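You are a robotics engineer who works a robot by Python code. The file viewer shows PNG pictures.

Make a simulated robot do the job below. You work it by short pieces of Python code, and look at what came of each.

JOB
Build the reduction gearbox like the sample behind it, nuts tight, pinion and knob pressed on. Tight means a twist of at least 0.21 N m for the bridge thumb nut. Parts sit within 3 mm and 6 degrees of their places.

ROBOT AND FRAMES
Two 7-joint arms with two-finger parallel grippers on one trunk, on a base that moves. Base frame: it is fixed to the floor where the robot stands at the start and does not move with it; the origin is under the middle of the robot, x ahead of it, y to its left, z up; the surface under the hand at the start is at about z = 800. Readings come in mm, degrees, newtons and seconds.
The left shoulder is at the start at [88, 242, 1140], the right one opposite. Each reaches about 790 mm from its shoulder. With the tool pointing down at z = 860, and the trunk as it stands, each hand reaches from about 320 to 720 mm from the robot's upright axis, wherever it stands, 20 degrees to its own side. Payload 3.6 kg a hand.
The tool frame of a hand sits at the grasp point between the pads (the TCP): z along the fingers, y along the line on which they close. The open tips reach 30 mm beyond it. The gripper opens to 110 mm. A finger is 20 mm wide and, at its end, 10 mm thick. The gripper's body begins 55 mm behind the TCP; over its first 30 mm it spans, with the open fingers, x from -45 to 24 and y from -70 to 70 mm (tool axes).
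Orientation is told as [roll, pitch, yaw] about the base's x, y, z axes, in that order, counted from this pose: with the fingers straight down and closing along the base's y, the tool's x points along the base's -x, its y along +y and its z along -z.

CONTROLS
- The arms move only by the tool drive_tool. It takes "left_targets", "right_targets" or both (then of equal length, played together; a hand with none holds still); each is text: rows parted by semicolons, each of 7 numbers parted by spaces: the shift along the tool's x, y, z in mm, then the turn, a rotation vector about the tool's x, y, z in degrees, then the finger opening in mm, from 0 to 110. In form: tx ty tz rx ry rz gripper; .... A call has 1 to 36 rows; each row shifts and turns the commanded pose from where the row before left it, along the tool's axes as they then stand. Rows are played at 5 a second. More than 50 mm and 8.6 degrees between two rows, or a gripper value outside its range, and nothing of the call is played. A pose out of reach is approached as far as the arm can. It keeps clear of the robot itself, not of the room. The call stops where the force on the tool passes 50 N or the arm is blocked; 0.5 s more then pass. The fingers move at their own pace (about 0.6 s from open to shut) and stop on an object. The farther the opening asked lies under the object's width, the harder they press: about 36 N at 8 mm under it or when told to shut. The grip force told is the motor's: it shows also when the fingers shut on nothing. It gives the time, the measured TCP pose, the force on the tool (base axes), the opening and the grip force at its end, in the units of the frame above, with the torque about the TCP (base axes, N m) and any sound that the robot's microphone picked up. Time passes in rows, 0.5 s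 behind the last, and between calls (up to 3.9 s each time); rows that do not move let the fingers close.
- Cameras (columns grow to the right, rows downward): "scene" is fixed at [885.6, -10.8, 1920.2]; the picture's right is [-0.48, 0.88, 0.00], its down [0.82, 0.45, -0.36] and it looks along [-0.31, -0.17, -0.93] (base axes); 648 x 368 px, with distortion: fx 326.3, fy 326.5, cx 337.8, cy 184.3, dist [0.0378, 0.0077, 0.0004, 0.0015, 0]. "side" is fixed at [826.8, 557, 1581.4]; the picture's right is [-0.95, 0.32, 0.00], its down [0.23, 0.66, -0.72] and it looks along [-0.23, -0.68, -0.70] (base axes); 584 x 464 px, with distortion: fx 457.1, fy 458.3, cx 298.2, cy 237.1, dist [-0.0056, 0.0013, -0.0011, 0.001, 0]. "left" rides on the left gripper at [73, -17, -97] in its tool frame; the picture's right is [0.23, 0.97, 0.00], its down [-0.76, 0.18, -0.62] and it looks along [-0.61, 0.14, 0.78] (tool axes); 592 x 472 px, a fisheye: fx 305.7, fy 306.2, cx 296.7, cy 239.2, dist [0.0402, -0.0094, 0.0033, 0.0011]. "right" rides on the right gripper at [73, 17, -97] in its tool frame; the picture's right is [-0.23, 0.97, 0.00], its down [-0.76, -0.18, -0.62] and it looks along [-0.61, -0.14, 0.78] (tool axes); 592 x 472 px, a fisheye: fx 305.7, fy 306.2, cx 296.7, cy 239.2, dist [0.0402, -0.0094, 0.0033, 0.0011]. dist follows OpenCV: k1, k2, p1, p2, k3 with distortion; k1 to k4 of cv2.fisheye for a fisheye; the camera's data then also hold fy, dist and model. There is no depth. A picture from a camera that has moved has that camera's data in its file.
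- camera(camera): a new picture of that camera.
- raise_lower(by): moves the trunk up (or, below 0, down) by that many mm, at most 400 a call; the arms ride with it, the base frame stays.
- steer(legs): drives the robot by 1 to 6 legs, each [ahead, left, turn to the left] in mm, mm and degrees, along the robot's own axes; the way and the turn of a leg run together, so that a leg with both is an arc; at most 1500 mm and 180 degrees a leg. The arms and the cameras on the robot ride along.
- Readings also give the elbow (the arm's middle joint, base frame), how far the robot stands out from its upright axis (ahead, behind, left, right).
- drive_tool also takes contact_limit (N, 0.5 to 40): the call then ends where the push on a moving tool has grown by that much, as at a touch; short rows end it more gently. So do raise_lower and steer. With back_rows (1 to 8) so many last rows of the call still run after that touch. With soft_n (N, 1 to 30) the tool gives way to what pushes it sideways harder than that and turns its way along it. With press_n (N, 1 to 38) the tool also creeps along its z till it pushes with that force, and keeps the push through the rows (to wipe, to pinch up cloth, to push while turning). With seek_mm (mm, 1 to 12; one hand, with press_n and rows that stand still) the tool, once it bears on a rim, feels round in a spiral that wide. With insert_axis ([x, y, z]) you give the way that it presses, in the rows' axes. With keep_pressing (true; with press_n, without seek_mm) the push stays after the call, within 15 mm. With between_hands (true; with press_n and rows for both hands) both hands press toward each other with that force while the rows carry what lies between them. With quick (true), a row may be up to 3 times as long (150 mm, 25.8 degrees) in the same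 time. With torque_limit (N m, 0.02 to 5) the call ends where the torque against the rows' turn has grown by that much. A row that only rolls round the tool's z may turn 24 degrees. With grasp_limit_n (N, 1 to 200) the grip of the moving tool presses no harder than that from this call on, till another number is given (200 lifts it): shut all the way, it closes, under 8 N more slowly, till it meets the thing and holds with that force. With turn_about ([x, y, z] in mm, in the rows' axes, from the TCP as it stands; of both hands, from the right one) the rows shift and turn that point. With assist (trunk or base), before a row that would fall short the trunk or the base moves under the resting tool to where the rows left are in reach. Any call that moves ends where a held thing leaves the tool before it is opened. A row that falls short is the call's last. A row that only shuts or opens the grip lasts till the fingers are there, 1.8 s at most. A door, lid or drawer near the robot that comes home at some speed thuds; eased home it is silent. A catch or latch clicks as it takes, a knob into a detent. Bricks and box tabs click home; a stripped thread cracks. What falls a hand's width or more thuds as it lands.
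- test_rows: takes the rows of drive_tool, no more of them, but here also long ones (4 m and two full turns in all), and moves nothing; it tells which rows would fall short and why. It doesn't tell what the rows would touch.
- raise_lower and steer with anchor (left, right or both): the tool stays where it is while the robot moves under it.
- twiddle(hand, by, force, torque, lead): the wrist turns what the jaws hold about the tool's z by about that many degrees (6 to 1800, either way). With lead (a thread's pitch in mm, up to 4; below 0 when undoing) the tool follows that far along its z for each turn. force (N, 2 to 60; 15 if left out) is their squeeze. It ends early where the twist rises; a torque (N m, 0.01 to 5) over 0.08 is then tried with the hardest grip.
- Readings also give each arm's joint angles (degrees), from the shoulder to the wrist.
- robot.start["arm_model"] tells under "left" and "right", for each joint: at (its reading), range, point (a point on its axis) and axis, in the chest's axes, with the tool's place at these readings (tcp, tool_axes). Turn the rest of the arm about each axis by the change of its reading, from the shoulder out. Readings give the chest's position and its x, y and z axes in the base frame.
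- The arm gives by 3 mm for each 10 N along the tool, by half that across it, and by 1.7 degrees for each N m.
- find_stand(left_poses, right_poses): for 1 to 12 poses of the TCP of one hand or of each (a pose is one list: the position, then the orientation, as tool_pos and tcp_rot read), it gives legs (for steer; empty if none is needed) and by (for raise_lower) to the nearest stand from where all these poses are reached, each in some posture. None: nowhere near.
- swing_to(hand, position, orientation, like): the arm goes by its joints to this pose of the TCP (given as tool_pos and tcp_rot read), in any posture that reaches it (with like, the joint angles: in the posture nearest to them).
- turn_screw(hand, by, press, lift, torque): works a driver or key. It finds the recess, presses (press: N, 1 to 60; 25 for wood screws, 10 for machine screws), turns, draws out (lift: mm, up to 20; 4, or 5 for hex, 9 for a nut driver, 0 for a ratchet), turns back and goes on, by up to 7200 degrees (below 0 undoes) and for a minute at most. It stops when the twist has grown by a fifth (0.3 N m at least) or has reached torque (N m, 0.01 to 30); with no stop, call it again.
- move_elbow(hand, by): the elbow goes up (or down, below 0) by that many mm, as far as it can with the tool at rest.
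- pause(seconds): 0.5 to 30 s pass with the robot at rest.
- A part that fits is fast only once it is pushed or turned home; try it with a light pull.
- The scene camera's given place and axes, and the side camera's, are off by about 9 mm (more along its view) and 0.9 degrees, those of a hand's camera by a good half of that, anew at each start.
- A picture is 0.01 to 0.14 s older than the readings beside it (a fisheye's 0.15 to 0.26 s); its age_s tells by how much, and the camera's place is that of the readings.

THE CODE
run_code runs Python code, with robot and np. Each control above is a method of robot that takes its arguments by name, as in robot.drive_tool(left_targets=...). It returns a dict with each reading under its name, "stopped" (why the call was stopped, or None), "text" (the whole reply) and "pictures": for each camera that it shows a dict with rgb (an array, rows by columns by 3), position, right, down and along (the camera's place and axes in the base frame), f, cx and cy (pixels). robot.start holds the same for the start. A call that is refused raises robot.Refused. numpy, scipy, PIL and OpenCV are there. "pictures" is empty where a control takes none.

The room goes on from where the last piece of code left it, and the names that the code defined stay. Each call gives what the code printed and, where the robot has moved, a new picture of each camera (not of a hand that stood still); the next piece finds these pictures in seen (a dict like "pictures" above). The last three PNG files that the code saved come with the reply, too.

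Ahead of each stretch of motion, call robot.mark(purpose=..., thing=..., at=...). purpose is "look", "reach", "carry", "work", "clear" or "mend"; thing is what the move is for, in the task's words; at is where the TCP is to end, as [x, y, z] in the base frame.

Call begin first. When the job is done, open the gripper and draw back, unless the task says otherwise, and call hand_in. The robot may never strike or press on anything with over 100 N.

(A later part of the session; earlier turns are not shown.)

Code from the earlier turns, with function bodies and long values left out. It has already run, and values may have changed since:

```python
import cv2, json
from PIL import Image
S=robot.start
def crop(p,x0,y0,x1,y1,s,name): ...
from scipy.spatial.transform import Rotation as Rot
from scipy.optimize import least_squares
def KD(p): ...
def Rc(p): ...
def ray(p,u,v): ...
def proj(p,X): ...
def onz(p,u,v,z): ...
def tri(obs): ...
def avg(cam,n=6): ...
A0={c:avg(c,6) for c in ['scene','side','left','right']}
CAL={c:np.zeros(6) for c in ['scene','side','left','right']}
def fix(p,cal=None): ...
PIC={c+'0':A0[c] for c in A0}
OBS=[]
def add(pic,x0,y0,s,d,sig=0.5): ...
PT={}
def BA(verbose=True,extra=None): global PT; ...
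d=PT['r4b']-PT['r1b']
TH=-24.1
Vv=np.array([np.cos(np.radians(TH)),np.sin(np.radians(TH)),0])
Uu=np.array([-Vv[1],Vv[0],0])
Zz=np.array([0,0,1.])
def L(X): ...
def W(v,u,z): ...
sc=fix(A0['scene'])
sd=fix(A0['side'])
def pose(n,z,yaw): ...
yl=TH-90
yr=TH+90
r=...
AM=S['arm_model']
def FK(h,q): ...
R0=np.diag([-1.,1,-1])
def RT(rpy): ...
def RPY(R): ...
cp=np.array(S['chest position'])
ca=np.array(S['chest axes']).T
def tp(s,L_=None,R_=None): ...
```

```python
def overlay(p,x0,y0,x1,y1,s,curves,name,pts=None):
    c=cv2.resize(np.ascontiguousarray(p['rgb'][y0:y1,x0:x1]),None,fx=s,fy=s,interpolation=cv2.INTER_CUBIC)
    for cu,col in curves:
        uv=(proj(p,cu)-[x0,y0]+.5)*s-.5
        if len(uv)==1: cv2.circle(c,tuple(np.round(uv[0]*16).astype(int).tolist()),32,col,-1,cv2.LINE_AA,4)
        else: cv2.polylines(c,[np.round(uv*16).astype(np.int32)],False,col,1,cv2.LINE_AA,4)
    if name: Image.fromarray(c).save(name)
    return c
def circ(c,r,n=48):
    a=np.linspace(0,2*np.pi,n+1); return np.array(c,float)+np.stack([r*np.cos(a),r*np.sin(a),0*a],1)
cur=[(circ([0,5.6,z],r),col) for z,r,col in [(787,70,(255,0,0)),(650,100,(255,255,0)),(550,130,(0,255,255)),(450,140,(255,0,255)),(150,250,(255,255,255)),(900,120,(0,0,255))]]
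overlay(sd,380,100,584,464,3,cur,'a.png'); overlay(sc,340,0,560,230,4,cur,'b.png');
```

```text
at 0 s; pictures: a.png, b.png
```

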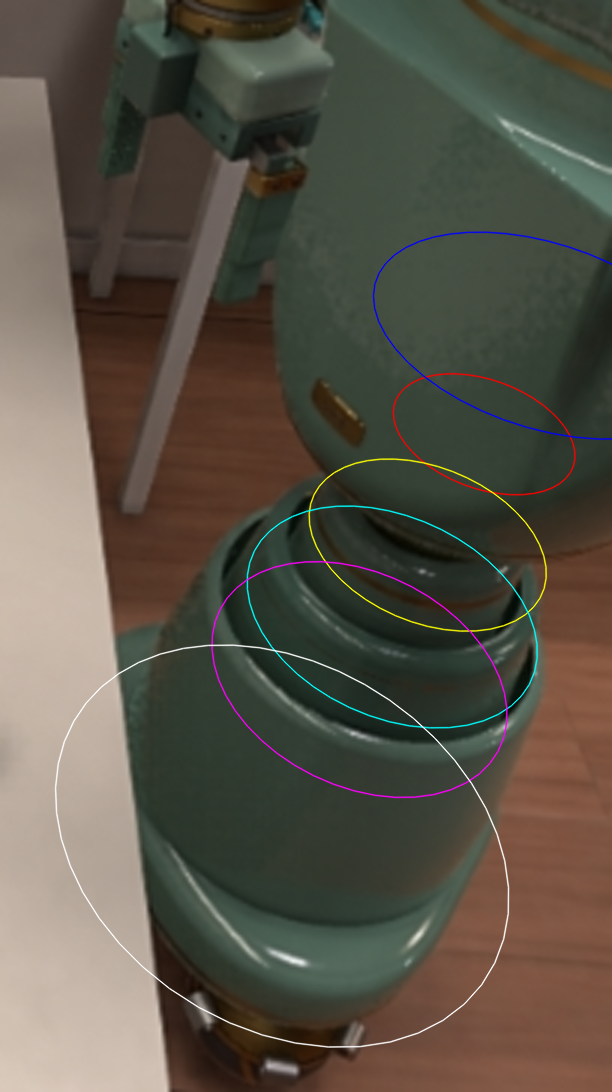

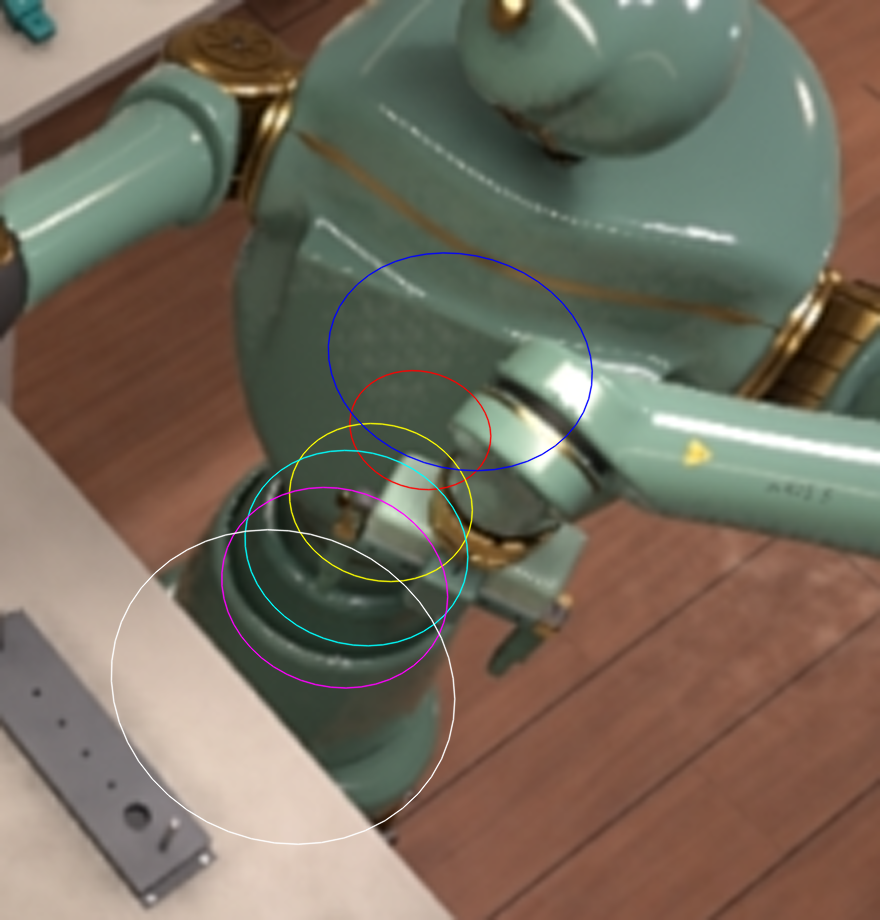

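```python
def ony(p,u,v,y):
    d=ray(p,u,v); t=(y-p['position'][1])/d[1]; return p['position']+t*d
for X,Y in [(300,100),(275,290),(280,370),(310,440),(350,500)]: print('belly',ony(sd,380+X/3,100+Y/3,5))
rt=fix(A0['right'])
for uv in [(131,5),(129,145),(110,148),(215,156)]: print('floor',L(onz(rt,*uv,0)))
for uv in [(186,130),(260,92)]: print('floor sc',L(onz(sc,*uv,0)))
for uv in [(340,33),(395,2),(312,2)]: print('side table',L(onz(sc,*uv,800)),L(onz(sc,*uv,700)))
print('leg',L(onz(sd,424,270,0)))
def chest(v,u,bow,hd=None):
    hd=TH if hd is None else hd
    R=Rot.from_euler('ZY',[hd,bow],degrees=True).as_matrix()
    return W(v,u,787.5)+R@np.array([0,0,363.]),R
def IK(h,pos,R,ch,q0,w=0.02):
    c,Rch=ch; pl=Rch.T@(np.array(pos)-c); Rl=Rch.T@R
    rg=np.array(AM[h]['range']); q0=np.clip(np.array(q0,float),rg[:,0]+1,rg[:,1]-1)
    def f(q):
        p,Rr,_=FK(h,q); return np.concatenate([p-pl,Rot.from_matrix(Rr@Rl.T).as_rotvec()*300,w*(q-q0)])
    s=least_squares(f,q0,bounds=(rg[:,0],rg[:,1]))
    e=np.linalg.norm(f(s.x)[:6]); return s.x,e,L(c+Rch@FK(h,s.x)[2][3])
ch=chest(110,40,20)
for h,yw,q0 in [('left',TH-90,[80,40,-60,100,-20,110,0]),('left',TH-90,[80,40,-60,100,20,-110,0]),('left',TH-90,AM['left']['at']),('left',TH,[80,40,-60,100,-20,-110,0]),('right',TH+90,AM['right']['at']),('right',TH,AM['right']['at'])]:
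    print(h,yw,q0)
    for n in (['hm','h4','r1t','po2','blue','nut2'] if h=='left' else ['hm','h4','white','pinion','red','green','b2']):
        q,e,el=IK(h,[*PT[n][:2],860],RT([0,0,yw]),ch,q0); print('  ',n,q,round(e,1),el)
```

```text
belly [ 298.     5.  1157.4]
belly [ 267.9    5.  1007.2]
belly [238.3   5.  926.2]
belly [182.9   5.  836.6]
belly [111.8   5.  742. ]
floor [  349.1 -1069.5     0. ]
floor [  953.7 -1080.4     0. ]
floor [  978.2 -1185.3     0. ]
floor [ 956.4 -669.8    0. ]
floor sc [  936.9 -1116.9     0. ]
floor sc [  386.2 -1087.9     0. ]
side table [ 117.  -539.5  800. ] [  55.1 -619.8  700. ]
side table [-190.9 -534.7  800. ] [-280.4 -614.6  700. ]
side table [ 113.1 -757.5  800. ] [  51.  -857.5  700. ]
leg [  62.3 -601.4   -0. ]
left -114.1 [80, 40, -60, 100, -20, 110, 0]
   hm [  82.1   37.   -78.7  136.1 -154.7  126.7  140. ] 0.0 [ 490.4  447.  1002.8]
   h4 [  89.3    8.8  -86.6  116.8 -151.   123.   153.3] 0.0 [ 545.6  300.8 1013.5]
   r1t [  89.8   56.2  -77.7  109.2 -136.8  108.4  107.2] 0.0 [ 439.6  525.3 1059.9]
   po2 [  73.1   90.4  -66.8  111.6 -122.4   92.1   84.4] 0.0 [ 279.   594.1 1116.5]
   blue [ 109.3   38.9 -104.5   60.3 -110.2   91.8   83.3] 0.0 [ 512.8  455.9 1112. ]
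   nut2 [  62.7   84.7  -63.2  144.  -135.4   98.6  119. ] 37.4 [ 298.9  590.2 1091. ]
left -114.1 [80, 40, -60, 100, 20, -110, 0]
   hm [  94.7   37.9  -91.4  136.1  110.1 -111.3   44.3] 0.0 [ 506.9  450.5 1051.9]
   h4 [  96.9    8.8  -93.   116.8  112.5 -111.5   54.5] 0.0 [ 556.6  300.9 1049.8]
   r1t [  81.    54.6  -66.4  109.2  113.2 -116.2   -0.6] 0.0 [ 435.3  520.7 1034.4]
   po2 [ 73.4  90.4 -67.1 111.6 112.5 -92.2 -40.7] 0.0 [ 279.   594.1 1116.4]
   blue [  79.5   30.3  -37.9   60.2   96.1 -130.4  -30.3] 0.0 [ 503.8  424.  1000.7]
   nut2 [ 63.6  84.8 -64.1 144.  104.9 -98.5  -0.6] 37.4 [ 299.2  590.3 1091.4]
left -114.1 [144.09, 21.9, -101.97, 101.99, 163.86, -106.62, 108.94]
   hm [ 104.6   37.  -101.4  136.1  107.2  -99.9   41.1] 0.0 [ 517.   446.9 1091.6]
   h4 [ 104.4    8.   -99.3  116.8  111.6 -100.6   50.9] 0.0 [ 563.3  296.9 1087. ]
   r1t [ 108.5   56.3 -101.5  109.2  113.   -93.6   -8.4] 0.0 [ 449.2  525.5 1111.1]
   po2 [ 126.5   90.4 -120.   111.6  112.5  -92.6  -40.5] 0.0 [ 278.6  594.1 1114.7]
   blue [105.9  39.4 -97.5  60.3 121.1 -95.5 -40.3] 0.0 [ 510.8  457.7 1100.1]
   nut2 [ 93.5  85.3 -95.1 144.  103.9 -95.   -1.4] 37.4 [ 304.1  590.5 1104.1]
left -24.1 [80, 40, -60, 100, -20, -110, 0]
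   hm [   5.7  -23.   -21.4  138.5   40.1 -164.    69.1] 71.1 [209.1 150.1 841.2]
   h4 [  13.5  -23.   -40.8  120.4   46.6 -164.    98. ] 70.9 [242.8 142.4 841.8]
   r1t [  54.7  -23.    29.6  105.    32.9 -164.    34.8] 36.7 [439.9 173.2 895.9]
   po2 [  72.6  -10.5   66.4  111.6    6.4 -153.6  -21.3] 0.0 [507.1 251.5 942.4]
   blue [  78.    -5.1   33.3   60.2   22.2 -140.9   27.5] 0.0 [530.1 270.2 977.7]
   nut2 [ 64.8  84.8 -65.4 144.  104.8 -98.3  89.3] 37.4 [ 299.3  590.3 1092.1]
right 65.9 [114.75, 5.75, 68.32, 110.45, 22.49, 130.03, 11.7]
   hm [140.1 -23.  147.  144.   72.   88.2 -44.6] 376.4 [ 518.4  -94.3 1248.4]
   h4 [143.2 -23.  147.  144.   76.6  75.8 -38.7] 251.3 [ 511.2  -94.3 1262.7]
   white [ 95.2 -11.7  95.7 133.2  68.5 114.7 -69.7] 0.0 [ 552.8 -166.9 1040.2]
   pinion [134.8 -23.  133.6 144.   85.3  61.3 -42.2] 11.9 [ 529.   -99.1 1228.1]
   red [100.1  -4.1  86.   54.4  66.7 105.2   6.6] 0.0 [ 561.4 -208.3 1070.5]
   green [ 96.6 -22.8  79.1  64.5  68.5 109.1  14.4] 0.0 [ 544.3 -107.1 1058.3]
   b2 [ 57.5 -23.   31.1 102.2  63.1 164.  -23.9] 29.2 [450.6 -93.5 904.8]
right -24.1 [114.75, 5.75, 68.32, 110.45, 22.49, 130.03, 11.7]
   hm [140.1 -23.  147.  144.   72.   88.2  45.4] 376.4 [ 518.4  -94.3 1248.4]
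   h4 [143.3 -23.  147.  144.   76.6  75.8  51.4] 251.3 [ 511.1  -94.3 1262.7]
   white [ 81.7 -11.9  86.  133.2  61.  136.2  11.9] 0.0 [ 527.7 -165.8  976.8]
   pinion [ 74.  -23.   76.5 142.8  37.9 164.   -5.5] 53.8 [ 497.6 -105.8  952.3]
   red [ 95.8  -3.4  76.9  54.3  72.2 111.5  94.6] 0.0 [ 557.7 -211.2 1052.1]
   green [ 91.1 -21.3  68.2  64.5  73.  116.9 102. ] 0.0 [ 540.3 -113.5 1035.3]
   b2 [ 57.5 -23.   31.1 102.2  63.1 164.   66.1] 29.2 [450.6 -93.5 904.9]
at 0 s; pictures: none, as the robot has not moved
```

```python
for bow in [11,20,32]:
  ch=chest(105,40,bow); print('BOW',bow)
  for h,yw,q0 in [('left',TH-90,[95,40,-90,100,110,-100,20]),('right',TH+90,[95,40,-90,100,110,-100,20]),('right',TH+90,[95,40,-90,100,-110,100,20])]:
    print(h,yw,q0)
    ns=(['hm','h4','r1t','po2','blue','nut2','motor'] if h=='left' else ['hm','h4','white','pinion','red','green','b2','knob'])
    if bow==32: ns=[n for n in ns if n in('hm','motor','knob')]
    for n in ns:
        q,e,el=IK(h,[*PT[n][:2],860 if n[0]=='h' else 835],RT([0,0,yw]),ch,q0); print('  ',n,np.round(q),round(e,1),np.round(el))
```

```text
BOW 11
left -114.1 [95, 40, -90, 100, 110, -100, 20]
   hm [  90.   37.  -97.  123.  107. -101.   29.] 0.0 [ 455.  446. 1088.]
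   h4 [  92.   10.  -98.  106.  110. -101.   38.] 0.0 [ 501.  305. 1088.]
   r1t [ 85.  48. -88.  91. 108. -97. -17.] 0.0 [ 416.  493. 1078.]
   po2 [ 84.  78. -91.  97. 109. -87. -45.] 0.0 [ 282.  581. 1113.]
   blue [ 89.  15. -84.  11. 113. -94. -65.] 8.4 [ 496.  335. 1081.]
   nut2 [ 83.  78. -99. 139.  94. -90.   1.] 0.0 [ 280.  581. 1107.]
   motor [ 90.   3. -83.  11. 106. -88. -56.] 71.4 [ 501.  267. 1085.]
right 65.9 [95, 40, -90, 100, 110, -100, 20]
   hm [  91.   -9.  -97.   86.  112. -101.   37.] 0.0 [ 492. -126. 1085.]
   h4 [  92.   18.  -98.  112.  109. -101.   37.] 0.0 [ 495. -269. 1088.]
   white [  88.   99. -102.  122.  101.  -81.  -42.] 0.0 [ 174. -514. 1138.]
   pinion [ 84.  83. -98. 133.  96. -87. -11.] 0.0 [ 257. -508. 1117.]
   red [ 89.  25. -85.  11. 116. -93. -76.] 16.0 [ 482. -307. 1082.]
   green [ 89.  13. -84.  13. 113. -95. -61.] 0.7 [ 498. -244. 1080.]
   b2 [ 85.  46. -87.  87. 109. -97. -19.] 0.0 [ 422. -406. 1077.]
   knob [ 91.  11. -91.  11. 114. -85. -66.] 88.9 [ 500. -235. 1086.]
right 65.9 [95, 40, -90, 100, -110, 100, 20]
   hm [  77.   -9.  -83.   86. -157.  122.  139.] 0.0 [ 472. -126. 1020.]
   h4 [  73.   17.  -79.  112. -159.  127.  135.] 0.0 [ 468. -266. 1003.]
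   white [  90.   99. -104.  122. -125.   81.   92.] 0.0 [ 173. -514. 1137.]
   pinion [  80.   83.  -95.  133. -135.   88.  117.] 0.0 [ 256. -508. 1114.]
   red [  90.   25.  -90.   11. -115.   92.   48.] 16.1 [ 482. -307. 1082.]
   green [  90.   13.  -93.   12. -115.   94.   61.] 0.7 [ 498. -242. 1081.]
   b2 [  82.   46.  -83.   87. -133.  100.  101.] 0.0 [ 420. -405. 1067.]
   knob [  91.   11.  -86.   11. -119.   85.   65.] 89.0 [ 500. -235. 1086.]
BOW 20
left -114.1 [95, 40, -90, 100, 110, -100, 20]
   hm [ 100.   38.  -97.  135.  109. -105.   41.] 0.0 [ 508.  450. 1074.]
   h4 [ 103.    8.  -98.  116.  112. -103.   51.] 0.0 [ 557.  299. 1079.]
   r1t [  93.   55.  -86.  107.  109. -100.   -8.] 0.0 [ 440.  522. 1066.]
   po2 [ 93.  88. -91. 109. 109. -87. -42.] 0.0 [ 284.  593. 1110.]
   blue [  95.   37.  -80.   56.  111. -101.  -40.] 0.0 [ 506.  447. 1059.]
   nut2 [ 75.  84. -82. 144.  96. -93.  -0.] 25.2 [ 300.  589. 1090.]
   motor [100.   2. -85.  11. 112. -95. -53.] 23.5 [ 556.  266. 1073.]
right 65.9 [95, 40, -90, 100, 110, -100, 20]
   hm [ 102.   -9.  -97.   96.  114. -103.   49.] 0.0 [ 547. -122. 1077.]
   h4 [ 102.   17.  -98.  123.  111. -103.   50.] 0.0 [ 551. -264. 1078.]
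   white [  96.  110. -101.  131.  100.  -81.  -44.] 0.0 [ 170. -505. 1136.]
   pinion [ 89.  92. -95. 144.  95. -88.  -9.] 0.7 [ 263. -514. 1113.]
   red [  94.   45.  -78.   50.  112. -100.  -55.] 0.0 [ 480. -403. 1063.]
   green [  95.   36.  -81.   61.  111. -102.  -34.] 0.0 [ 508. -363. 1058.]
   b2 [  93.   54.  -86.  103.  109. -100.   -9.] 0.0 [ 446. -437. 1064.]
   knob [101.  12. -89.  11. 116. -92. -63.] 41.0 [ 555. -237. 1074.]
right 65.9 [95, 40, -90, 100, -110, 100, 20]
   hm [  83.  -10.  -82.   96. -164.  132.  142.] 0.0 [ 520. -120.  990.]
   h4 [  81.   16.  -78.  123. -164.  136.  139.] 0.0 [ 519. -261.  977.]
   white [ 100.  110. -104.  131. -127.   83.   89.] 0.0 [ 167. -504. 1129.]
   pinion [  90.   92.  -97.  144. -137.   88.  119.] 0.7 [ 263. -514. 1113.]
   red [  98.   45.  -88.   50. -122.   96.   65.] 0.0 [ 482. -404. 1075.]
   green [  97.   36.  -86.   61. -128.   99.   84.] 0.0 [ 510. -364. 1066.]
   b2 [  88.   54.  -78.  103. -137.  105.  106.] 0.0 [ 443. -435. 1049.]
   knob [ 101.   12.  -90.   11. -117.   92.   62.] 41.1 [ 555. -237. 1074.]
BOW 32
left -114.1 [95, 40, -90, 100, 110, -100, 20]
   hm [ 116.   33.  -94.  144.  118. -110.   57.] 19.1 [ 589.  428. 1053.]
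   motor [ 111.   23.  -79.   55.  113. -109.  -24.] 0.0 [ 609.  375. 1034.]
right 65.9 [95, 40, -90, 100, 110, -100, 20]
   hm [ 120.  -13.  -95.  106.  119. -104.   63.] 0.0 [ 611. -103. 1070.]
   knob [ 112.   27.  -78.   42.  112. -107.  -42.] 0.0 [ 601. -319. 1039.]
right 65.9 [95, 40, -90, 100, -110, 100, 20]
   hm [  98.  -14.  -82.  106. -164.  140.  151.] 0.0 [ 585. -100.  966.]
   knob [ 115.   28.  -88.   42. -125.  102.   73.] 0.0 [ 602. -320. 1052.]
at 0 s; pictures: none, as the robot has not moved
```

```python
ST={}
def upd(r):
    global LAST; LAST=r
    for k,v in r.items():
        if k not in('pictures','text'): ST[k]=v
    return r
def cur(h): return np.array(ST[h+'_tool_pos'],float),RT(ST[h+'_tcp_rot'])
def show(h,r=None):
    p,R=cur(h); rp=np.array(ST[h+'_tcp_rot'])
    print(h,'t',ST['t'],'L',np.round(L(p),2).tolist(),'rot',np.round(rp-[0,0,TH],1).tolist(),'F',np.round(L(ST[h+'_wrist_force']),1).tolist(),'T',np.round(L(ST[h+'_torque']),2).tolist(),'open',ST[h+'_opening'],'gf',ST[h+'_grasp_force'],'q',np.round(ST[h+'_joint angles']).tolist(),'stop',ST.get('stopped'))
def snap(name,cam,n=4):
    q=avg(cam,n); q['cam']=cam; PIC[name]=q
    if cam in('left','right'): q['tcp']=cur(cam); q['open']=ST[cam+'_opening']
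    return q
robot.mark(purpose='reach',thing='gearbox work place',at=W(512,92,1158).tolist())
r=upd(robot.steer(legs=[[112.8,11.7,-24.1]])); print(r['text'])
print(L([*r['robot x, y, heading'][:2],0]))
snap('left1','left');snap('right1','right');
```

```text
t: 2.0
left_tool_pos: [507.2, -123.6, 1158.4]
left_tcp_rot: [0.0, 0.1, -23.8]
left_wrist_force: [-0.4, 0.5, 0.6]
left_torque: [0.0, -0.05, 0.02]
left_opening: 109.6
left_grasp_force: 0.1
left_joint angles: [144.1, 21.8, -102.0, 101.9, 163.9, -106.7, 108.9]
left_elbow: [524.9, 166.1, 1339.4]
right_tool_pos: [128.9, -622.5, 1109.7]
right_tcp_rot: [0.0, -0.1, -23.9]
right_wrist_force: [-0.3, 0.4, 0.7]
right_torque: [0.0, -0.05, 0.02]
right_opening: 109.9
right_grasp_force: 0.0
right_joint angles: [114.8, 5.8, 68.3, 110.4, 22.5, 130.0, 11.7]
right_elbow: [341.9, -441.5, 1224.5]
trunk travel left (down, up): [-256.0, 507.0]
robot x, y, heading: [109.6, -8.5, -23.7]
stands out: [462.0, 319.0, 393.0, 622.0]
chest position: [173.4, -39.2, 1143.0]
chest axes: [[0.8983, -0.3964, -0.1896], [0.4038, 0.9149, 0.0002], [0.1734, -0.0767, 0.9819]]
[103.5  37.    0. ]
at 2 s; pictures: scene, right, left, side
```

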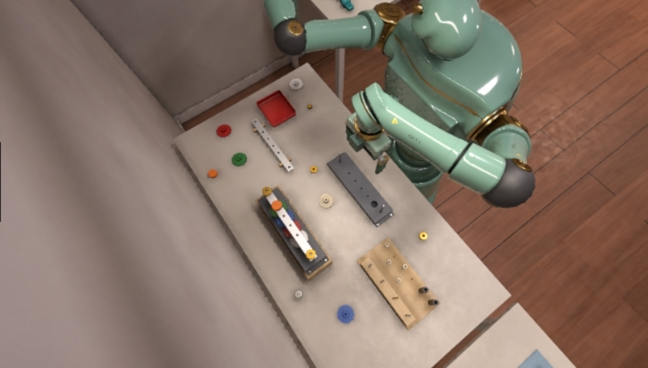

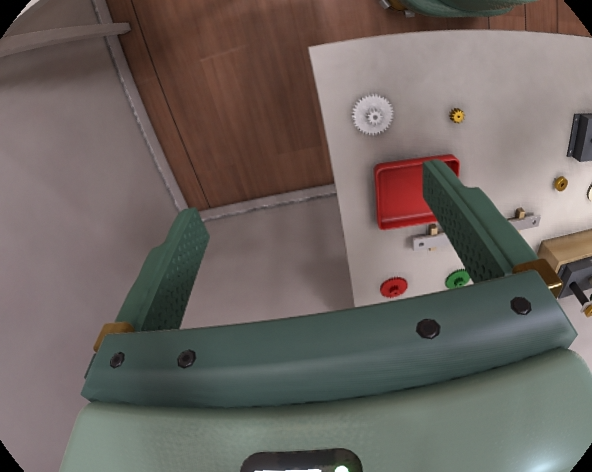

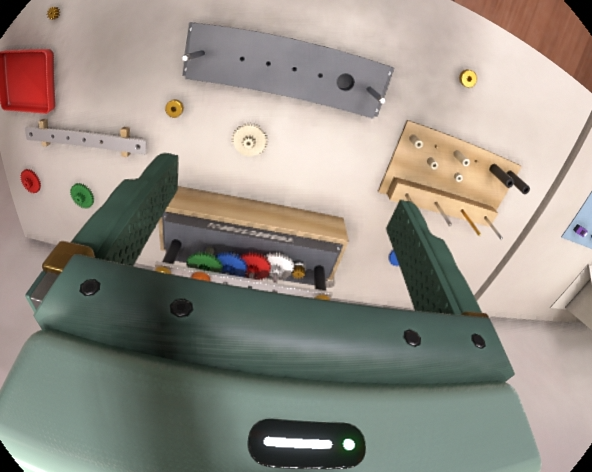

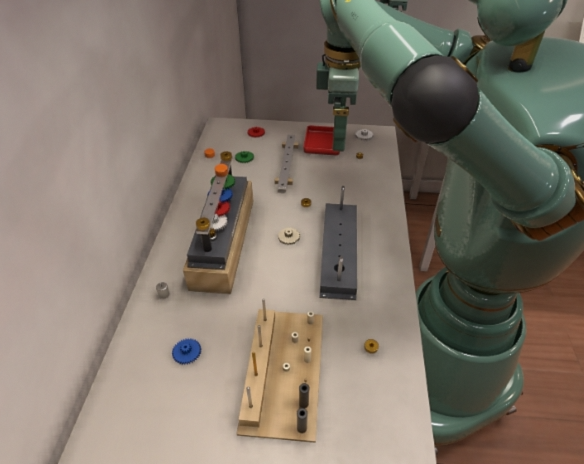

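```python
crop(PIC['left1'],140,180,360,310,6,'a.png')
crop(PIC['left1'],160,10,410,170,5,'b.png')
crop(PIC['left1'],370,60,540,250,6,'c.png')
```

```text
at 2 s; pictures: a.png, b.png, c.png
```

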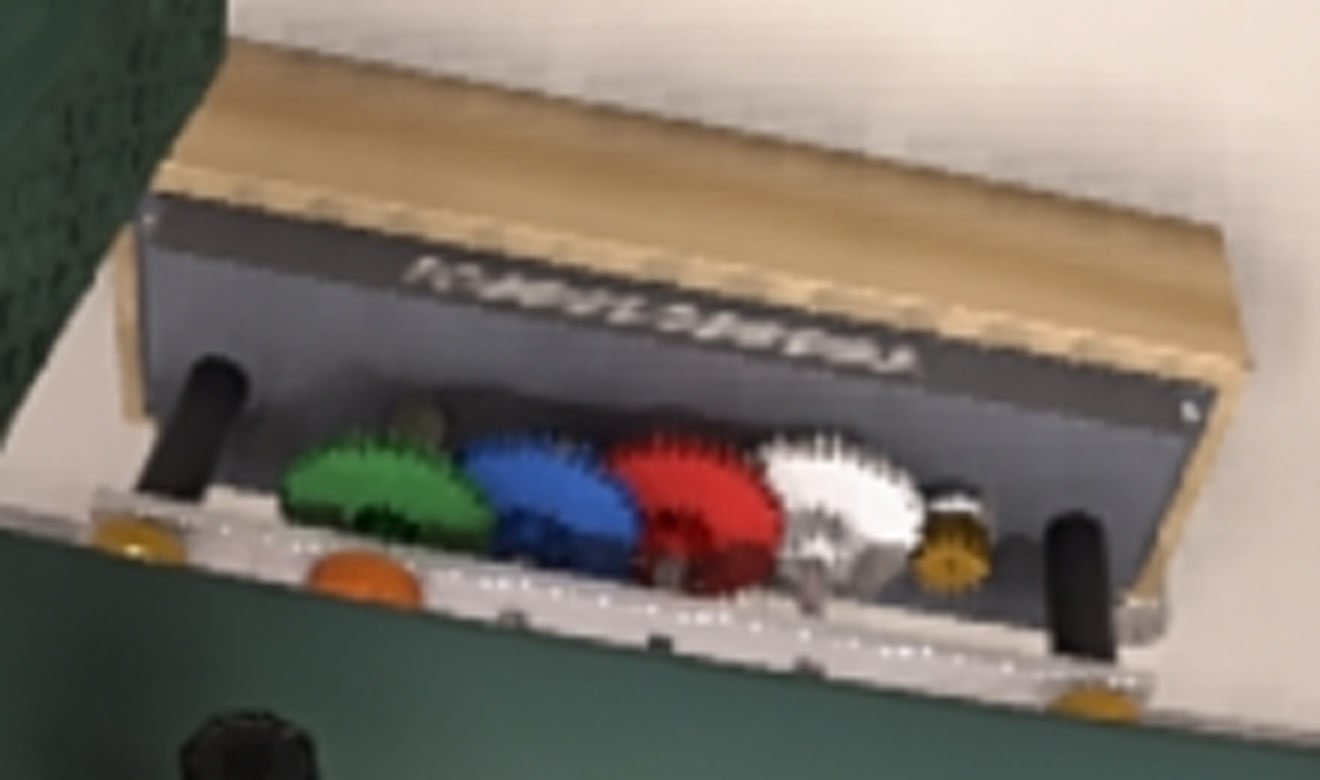

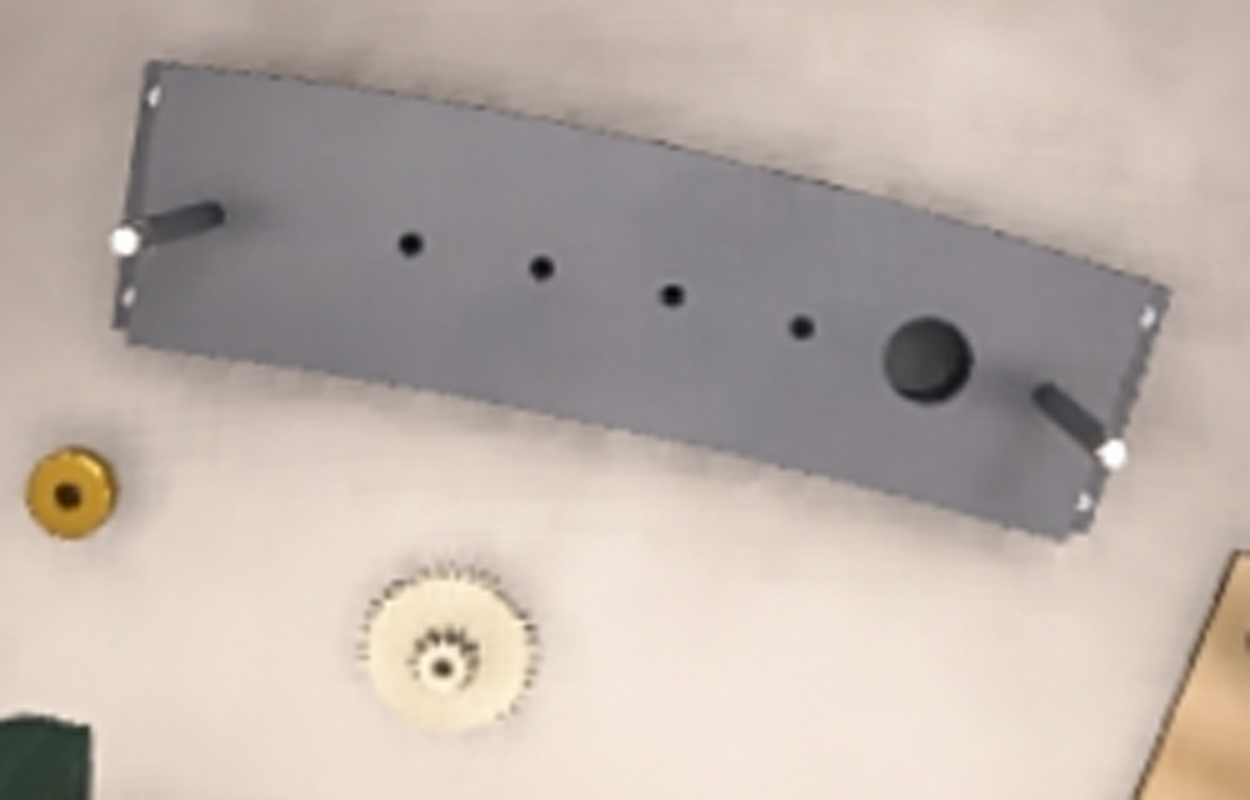

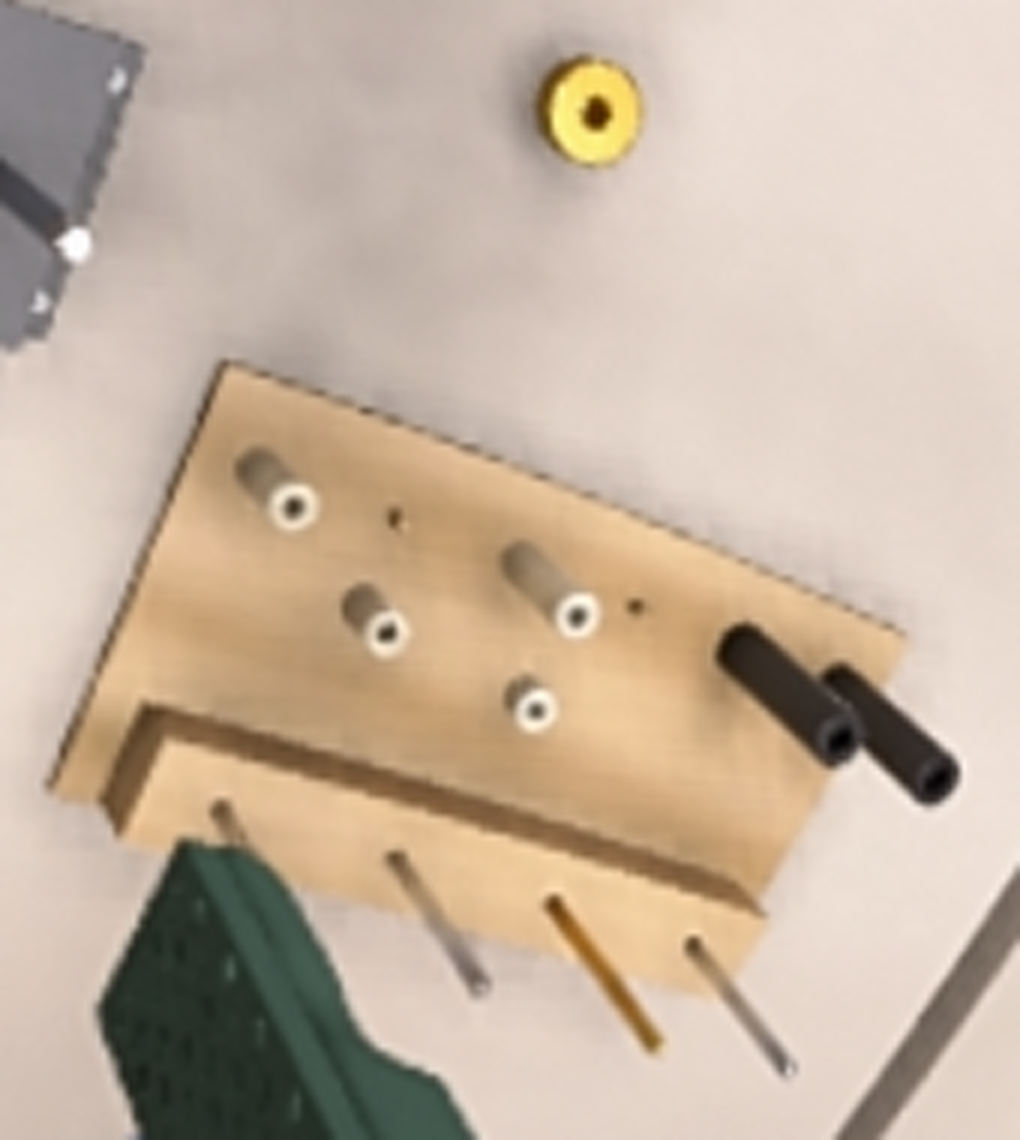

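```python
add('left1',160,10,5,dict(h4=(410,244),h3=(541,268),h2=(672,295),h1=(802,328),hm=(928,361),sBt=(125,240),sAt=(1112,454),nut1=(67,496),cream=(442,668)),sig=.4)
add('left1',370,60,6,dict(nut2=(596,113),sp1=(294,507),sp2=(387,633),sp3=(577,616),sp4=(535,710),po1=(840,739),po2=(936,777),r1b=(220,808),r2b=(395,858),r3b=(552,903),r4b=(692,945),r2t=(482,988),r3t=(657,1046),r4t=(790,1070)),sig=.4)
from scipy.spatial.transform import Slerp
def RL(yaw,pitch=0,roll=0):
    # orientation in bench axes: pitch>0 swings fingers forward (+v), roll>0 swings them to the left (+u)
    return (Rot.from_euler('z',TH,degrees=True)*Rot.from_euler('y',-pitch,degrees=True)*Rot.from_euler('x',roll,degrees=True)*Rot.from_euler('z',yaw,degrees=True)).as_matrix()@R0
def plan(h,wps,Rend=None,g=None,vmax=42,wmax=8,rad=40,rspan=(0,1),gspan=(0,0.7),start=None,n=None,acc=14,vend=None):
    # wps: bench coordinates; corners rounded; orientation and opening blend on the way
    p0,Ra=cur(h) if start is None else start
    pts=[p0]+[W(*w) for w in wps]
    dense=[pts[0]]
    for i in range(1,len(pts)-1):
        a,b,c=pts[i-1],pts[i],pts[i+1]; la,lc=np.linalg.norm(a-b),np.linalg.norm(c-b)
        rr=rad[i-1] if hasattr(rad,'__len__') else rad
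        ra=min(rr,la*(0.5 if i>1 else 0.9)); rc=min(rr,lc*(0.5 if i<len(pts)-2 else 0.9))
        s=b+(a-b)/max(la,1e-6)*ra; e=b+(c-b)/max(lc,1e-6)*rc
        dense+=list(np.linspace(dense[-1],s,30)[1:])
        dense+=[(1-t)**2*s+2*t*(1-t)*b+t*t*e for t in np.linspace(0,1,30)[1:]]
    dense+=list(np.linspace(dense[-1],pts[-1],60)[1:]); dense=np.array(dense)
    ds=np.linalg.norm(np.diff(dense,axis=0),axis=1)+1e-6; s=np.r_[0,np.cumsum(ds)]; f=s/s[-1]
    Rend=Ra if Rend is None else Rend
    rv=Rot.from_matrix(Ra.T@Rend).as_rotvec(); ang=np.degrees(np.linalg.norm(rv))
    fr=np.clip((f-rspan[0])/(rspan[1]-rspan[0]),0,1)
    cost=np.maximum(ds/vmax,np.diff(fr)*ang/wmax); c=np.r_[0,np.cumsum(cost)]; C=c[-1]
    a=acc/vmax; cc=np.linspace(0,C,400); mid=(cc[1:]+cc[:-1])/2
    sp=np.minimum(1,np.sqrt(2*a*np.minimum(mid,C-mid))); tt=np.r_[0,np.cumsum(np.diff(cc)/sp)]
    N=max(1,int(np.ceil(tt[-1]))) if n is None else max(n,int(np.ceil(C)))
    ck=np.interp(np.linspace(0,tt[-1],N+1)[1:],tt,cc)
    g0=GC[h]; g=g0 if g is None else g
    out=[]
    for k in ck:
        p=np.array([np.interp(k,c,dense[:,j]) for j in range(3)]); ff=np.interp(k,c,f)
        R=Ra@Rot.from_rotvec(rv*np.interp(k,c,fr)).as_matrix()
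        out.append((p,R,g0+(g-g0)*np.clip((ff-gspan[0])/(gspan[1]-gspan[0]),0,1)))
    return out
def rows(h,ps,start=None):
    p,R=cur(h) if start is None else start; o=[]
    for q,Q,g in ps:
        d=R.T@(q-p); rv=np.degrees(Rot.from_matrix(R.T@Q).as_rotvec())
        o.append(' '.join('%.3f'%x for x in [*d,*rv,g])); p,R=q,Q
    return '; '.join(o)
GC={'left':110.,'right':110.}
def test(h,ps):
    r=robot.test_rows(**{h+'_targets':rows(h,ps)}); print(len(ps),'rows:',r['text'])
def run(h,ps,**kw):
    assert len(ps)<=36,len(ps)
    r=upd(robot.drive_tool(**{h+'_targets':rows(h,ps)},**kw)); GC[h]=float(ps[-1][2]); show(h)
    extra=[l for l in r['text'].split('\n') if not l.startswith(('t:','left_','right_','trunk travel','robot x','stands out','chest'))]
    if extra: print('  >>',extra)
    return r
BA(False)
for n in ['hm','h1','h2','h3','h4','sAt','sBt','sp1','sp2','sp3','sp4','po1','po2','nut1','nut2','r1t','r2t','r3t','r4t','motor']: print(n,L(PT[n]))
print(CAL)
ps=plan('left',[(665,130,955)],RL(0,38))
test('left',ps)
ch=chest(103.5,37,11,-23.7)
print(IK('left',W(665,130,955),RL(0,38),ch,ST['left_joint angles']))
print(IK('left',W(665,160,955),RL(-25,38),ch,ST['left_joint angles']))
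```

```text
[]
hm [487.5 165.5 824.8]
h1 [487.6 129.9 824.5]
h2 [486.9  93.7 825. ]
h3 [486.9  57.9 824.6]
h4 [486.6  21.7 824.9]
sAt [487.9 200.9 896.6]
sBt [486.8 -34.7 894.5]
sp1 [543.8 300.8 831.6]
sp2 [571.5 347.  822.3]
sp3 [544.2 388.9 840.2]
sp4 [582.8 410.9 813.1]
po1 [545.  476.9 862.1]
po2 [545.1 521.3 861.3]
nut1 [577.6 -73.1 811.4]
nut2 [420.5 350.1 810.3]
r1t [634.6 320.1 891.7]
r2t [634.3 380.2 893. ]
r3t [634.8 440.2 899.9]
r4t [635.  500.3 893.2]
motor [864.6 252.6 828.6]
{'scene': array([ 9.3, -0.6,  9.7, -0.1,  0.6, -0.5]), 'side': array([-2.4, -0.3, -8.2, -0.2,  0.7,  0.2]), 'left': array([ 7.5,  0.6, -2.9,  0.1, -0.2,  0.6]), 'right': array([-0.2, -3.9, -0.2,  0.4, -0.2, -0. ])}
9 rows: every row is in reach
(array([ 112.5,   26.8, -110.2,  110.7,   78.9,  -84.1,  118.3]), np.float64(0.014417216633846753), array([ 476.2,  397.6, 1188.8]))
(array([ 113.7,   31.9, -111.8,  113.3,   77.3,  -81.5,   90.6]), np.float64(0.015003170315531774), array([ 463.8,  423.1, 1191.4]))
at 2 s; pictures: scene, side
```

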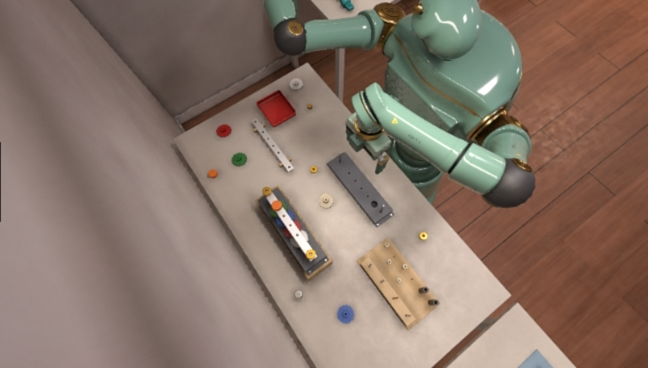

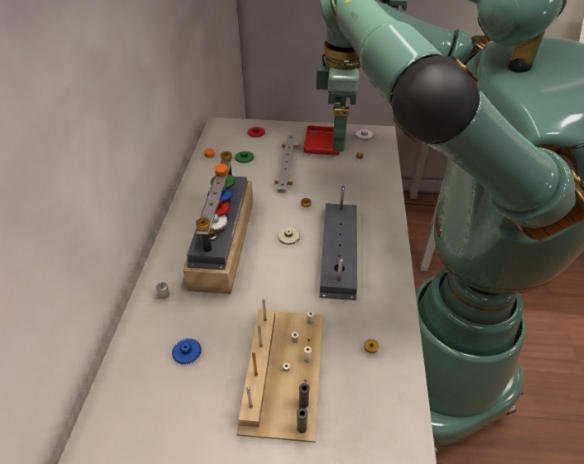

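```python
robot.mark(purpose='look',thing='sample gearbox',at=W(660,120,955).tolist())
run('left',plan('left',[(660,120,955)],RL(-15,38)))
snap('left2','left',6)
for n in ['left0','left1','left2']:
    p=PIC[n]; t=p.get('tcp',(np.array(S['left_tool_pos']),RT(S['left_tcp_rot'])))
    print(n,np.round(t[1].T@(p['position']-t[0]),2).tolist(),np.round(Rot.from_matrix(t[1].T@Rc(p)).as_rotvec(degrees=True),2).tolist())
crop(PIC['left2'],120,90,460,310,4,'a.png')
```

```text
left t 4.3 L [658.61, 120.98, 954.9] rot [11.5, -36.5, -18.6] F [-0.7, 0.1, 0.0] T [0.0, -0.01, -0.02] open 109.6 gf 0.0 q [114.0, 26.0, -112.0, 112.0, 79.0, -84.0, 106.0] stop None
  >> ["left joints allow a turn about the tool's z of: [290.0, -70.0]"]
left0 [72.5, -16.3, -98.2] [-32.44, -25.89, 73.58]
left1 [73.91, -16.68, -97.37] [-32.42, -25.78, 73.71]
left2 [73.38, -17.11, -96.47] [-32.45, -25.84, 73.84]
at 4 s; pictures: scene, left, side, a.png
```

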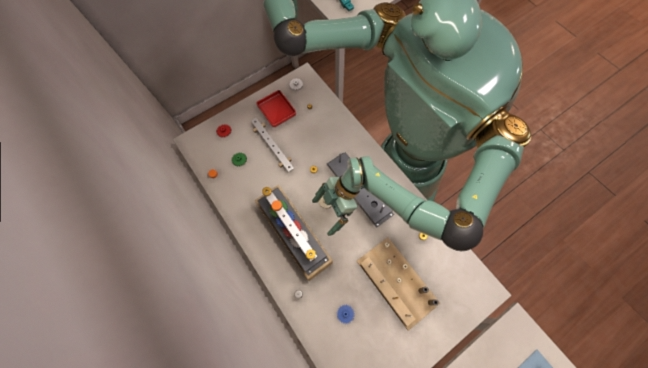

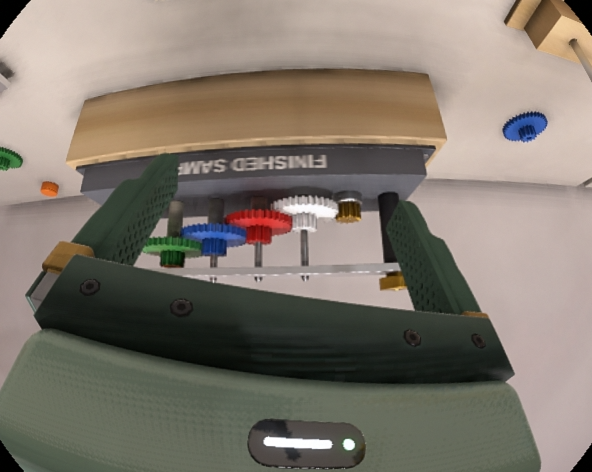

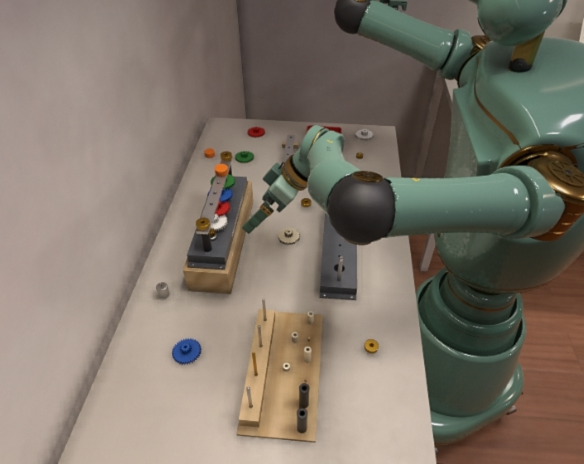

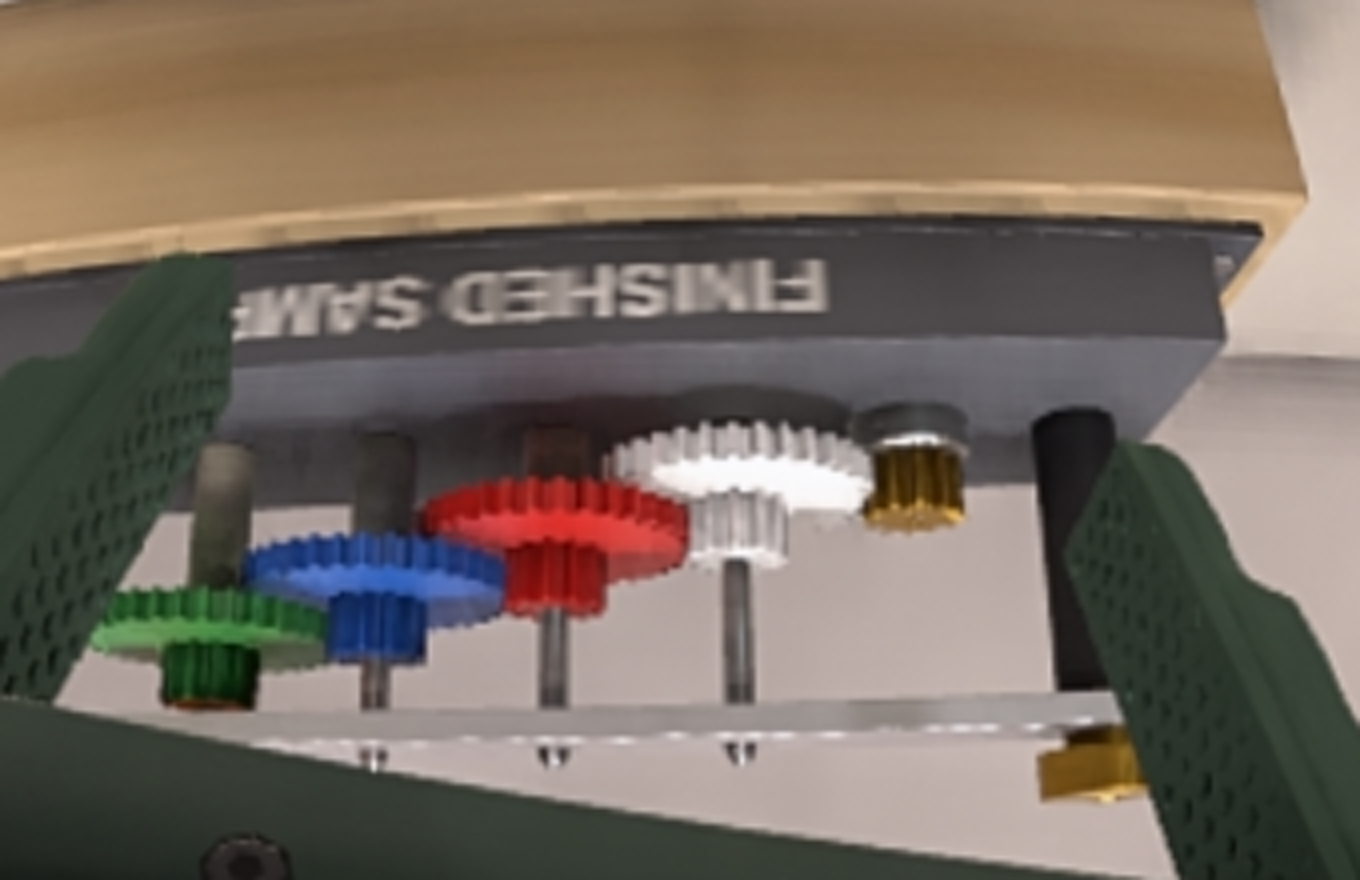

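```python
add('left2',120,90,4,dict(S1=(740,764),S2=(554,766),S3=(374,768),Spin=(914,517)),sig=.6)
add('left1',140,180,6,dict(Spin=(951,565)),sig=.6)
OBS[:]=[o for o in OBS if not(o[0]=='left2' and o[1]=='blue')]
DP={}
def fix(p,cal=None,dp=None):
    cal=CAL[p['cam']] if cal is None else cal
    if dp is None: dp=DP.get(p.get('name'),np.zeros(6))
    R=Rc(p); U,_,Vt=np.linalg.svd(R); R=U@Vt
    q=dict(p); q['position']=p['position']+R@cal[:3]+dp[:3]
    R2=R@Rot.from_rotvec(np.radians(cal[3:]+dp[3:])).as_matrix()
    q['right'],q['down'],q['along']=R2[:,0],R2[:,1],R2[:,2]; return q
from scipy.sparse import lil_matrix
def BA(verbose=False,extra=None):
    global PT
    for n in PIC: PIC[n]['name']=n
    cnt={}
    for o in OBS: cnt[o[1]]=cnt.get(o[1],0)+1
    names=sorted(n for n in cnt if cnt[n]>=2); cams=list(CAL)
    X0=[tri([(fix(PIC[o[0]]),o[2],o[3]) for o in OBS if o[1]==n])[0] for n in names]
    idx={n:i for i,n in enumerate(names)}; byp={}
    for o in OBS:
        if o[1] in idx: byp.setdefault(o[0],[]).append(o)
    hp=[n for n in byp if PIC[n]['cam'] in('left','right')]; nh=len(hp)
    pre={pn:([idx[o[1]] for o in os],np.array([o[2:4] for o in os]),np.array([o[4] for o in os])[:,None]) for pn,os in byp.items()}
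    def res(x,det=False):
        cal=x[:24].reshape(4,6); dp=x[24:24+6*nh].reshape(-1,6); X=x[24+6*nh:].reshape(-1,3); r=[];dd=[]
        for pn,os in byp.items():
            p=fix(PIC[pn],cal[cams.index(PIC[pn]['cam'])],dp[hp.index(pn)] if pn in hp else np.zeros(6))
            ii,uv,sg=pre[pn]; e=proj(p,X[ii])-uv
            r.append((e/sg).ravel())
            if det: dd+=[(pn,o[1],ee) for o,ee in zip(os,e)]
        for i,c in enumerate(cams):
            s=(6,0.6) if c in('scene','side') else (3,0.35)
            r.append(cal[i,:3]/s[0]); r.append(cal[i,3:]/s[1])
        r.append((dp/np.array([.5,.5,.5,.07,.07,.07])).ravel())
        if extra: r.append(extra({n:X[i] for n,i in idx.items()},dict(zip(cams,cal))))
        return dd if det else np.concatenate(r)
    x0=np.concatenate([np.concatenate([CAL[c] for c in cams]),np.ravel([DP.get(n,np.zeros(6)) for n in hp]),np.ravel(X0)])
    s=least_squares(res,x0,loss='soft_l1',f_scale=2.,x_scale='jac',max_nfev=25)
    for i,c in enumerate(cams): CAL[c]=s.x[6*i:6*i+6]
    for i,n in enumerate(hp): DP[n]=s.x[24+6*i:30+6*i]
    PT.update({n:s.x[24+6*nh:].reshape(-1,3)[i] for n,i in idx.items()})
    for c in cams: print(c,np.round(CAL[c],2).tolist())
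    if verbose:
        for n in hp: print(n,np.round(DP[n],2).tolist())
    print('resid',[(a,b,np.round(e,1).tolist()) for a,b,e in res(s.x,True) if np.hypot(*e)>1.0])
def pl(*ns):
    for n in ns: print(n,np.round(L(PT[n]),1).tolist(),end='; ')
    print()
BA(True); pl('S1','S2','S3','Spin','Sknob','Snut_A','hm','h1','h4','motor')
def onv(p,u,v,vv):
    d=ray(p,u,v); t=(vv-p['position']@Vv)/(d@Vv); return L(p['position']+t*d)
p=fix(PIC['left2']); vs=L(PT['S2'])[0]
def m(X,Y,dv): return onv(p,120+(X+.5)/4-.5,90+(Y+.5)/4-.5,vs-dv)
for n,a in dict(motor_base=(910,403,10),motor_top=(914,432,10),pin_bot=(916,447,9),pin_top=(914,506,9),w_bot=(738,422,28.5),w_top=(738,461,28.5),w_hubtop=(738,556,9),r_spbase=(557,424,6),r_bot=(555,478,28.5),r_top=(555,514,28.5),r_hubtop=(555,608,9),b_spbase=(385,432,6),b_bot=(365,535,28.5),b_top=(365,568,28.5),g_spbase=(225,444,6),g_bot=(190,589,28.5),g_top=(190,620,28.5),g_hubtop=(210,700,9),br_bot=(740,703,11),br_top=(740,730,11),postbase=(1075,408,8),nutcollar=(1100,728,7),nutbot=(1100,750,13),nuttop=(1100,790,13),shL=(723,650,0),shR=(753,650,0),wL=(604,465,0),wR=(876,485,0),spL=(357,480,0),spR=(417,480,0),moL=(857,420,0),moR=(969,425,0),piL=(868,500,0),piR=(964,500,0),poL=(1035,430,0),poR=(1117,430,0),hubL=(504,590,0),hubR=(607,590,0)).items(): print(n,m(*a))
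```

```text
scene [10.68, -1.3, 11.1, -0.15, 0.38, -0.67]
side [-0.57, -3.33, -5.28, -0.2, 0.46, 0.19]
left [4.37, 1.69, -2.8, -0.01, -0.09, 0.41]
right [-0.9, -0.98, 0.9, 0.21, -0.14, -0.14]
left0 [-0.3, -0.17, 0.19, 0.05, -0.07, 0.0]
right0 [-0.01, -0.02, -0.04, 0.01, -0.01, -0.01]
left1 [0.5, 0.33, -0.05, -0.06, 0.09, 0.01]
left2 [-0.1, -0.17, -0.09, 0.01, -0.02, -0.0]
resid []
S1 [769.6, 127.7, 963.6]; S2 [769.8, 91.9, 963.2]; S3 [769.8, 56.0, 963.2]; Spin [771.6, 164.0, 915.5]; Sknob [768.7, 19.8, 975.7]; Snut_A [769.8, 197.9, 973.9]; hm [490.4, 163.7, 827.6]; h1 [490.6, 128.1, 827.3]; h4 [490.0, 20.4, 827.7]; motor [865.5, 251.8, 832.7]; 
motor_base [759.8 163.4 895.6]
motor_top [759.8 163.7 901.8]
pin_bot [760.8 164.  904.5]
pin_top [760.8 162.7 916.6]
w_bot [741.3 129.2 906. ]
w_top [741.3 129.  913.4]
w_hubtop [760.8 128.5 925.4]
r_spbase [763.8  93.3 895.9]
r_bot [741.3  96.4 915.3]
r_top [741.3  96.5 921.9]
r_hubtop [760.8  93.6 934.3]
b_spbase [763.8  57.7 895.7]
b_bot [741.3  61.8 924.3]
b_top [741.3  62.1 930.5]
g_spbase [763.8  22.3 896.1]
g_bot [741.3  27.9 933.1]
g_top [741.3  28.4 938.9]
g_hubtop [760.8  24.4 950.5]
br_bot [758.8 127.9 953.7]
br_top [758.8 127.7 958.7]
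postbase [761.8 197.4 896.4]
nutcollar [762.8 196.  960.7]
nutbot [756.8 193.9 965.4]
nuttop [756.8 193.3 972.8]
shL [769.8 125.  941.6]
shR [769.8 130.8 941.8]
wL [769.8 102.1 902.9]
wR [769.8 156.7 909.1]
spL [769.8  50.3 903.6]
spR [769.8  63.3 904.3]
moL [769.8 153.8 895. ]
moR [769.8 176.9 896.7]
piL [769.8 154.9 912.2]
piR [769.8 174.4 912.8]
poL [769.8 190.7 898. ]
poR [769.8 208.5 898.2]
hubL [769.8  82.  928.2]
hubR [769.8 102.6 928.9]
at 4 s; pictures: none, as the robot has not moved
```

```python
def box(t,x,y,z):
    p,R=t; c=[np.array([a,b,d]) for a in x for b in y for d in z]
    E=[(0,1),(0,2),(0,4),(1,3),(1,5),(2,3),(2,6),(3,7),(4,5),(4,6),(5,7),(6,7)]
    return [np.array([p+R@(c[i]*(1-s)+c[j]*s) for s in np.linspace(0,1,8)]) for i,j in E]
t0=(np.array(S['left_tool_pos']),RT(S['left_tcp_rot']))
cu=[(e,(255,0,0)) for e in box(t0,(-45,24),(-70,70),(-55,-85))]+[(e,(255,255,0)) for e in box(t0,(-45,30),(-80,80),(-85,-125))]+[(e,(0,255,255)) for e in box(t0,(-10,10),(55,65),(30,-55))]
overlay(fix(A0['side']),390,40,530,220,6,cu,'a.png'); overlay(fix(A0['scene']),410,90,510,180,10,cu,'b.png')
crop(A0['side'],145,272,180,308,24,'c.png')
sd=fix(A0['side']); rt=fix(PIC['right1'])
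for uv in [(205,221),(270,207),(333,195),(205,209),(333,184)]: print(L(onz(rt,*uv,0)))
```

```text
[ 1014.1 -1132.1     0. ]
[1011.2 -794.9    0. ]
[1011.6 -497.8    0. ]
[  948.6 -1104.3     0. ]
[ 955.7 -488.8    0. ]
at 4 s; pictures: a.png, b.png, c.png
```

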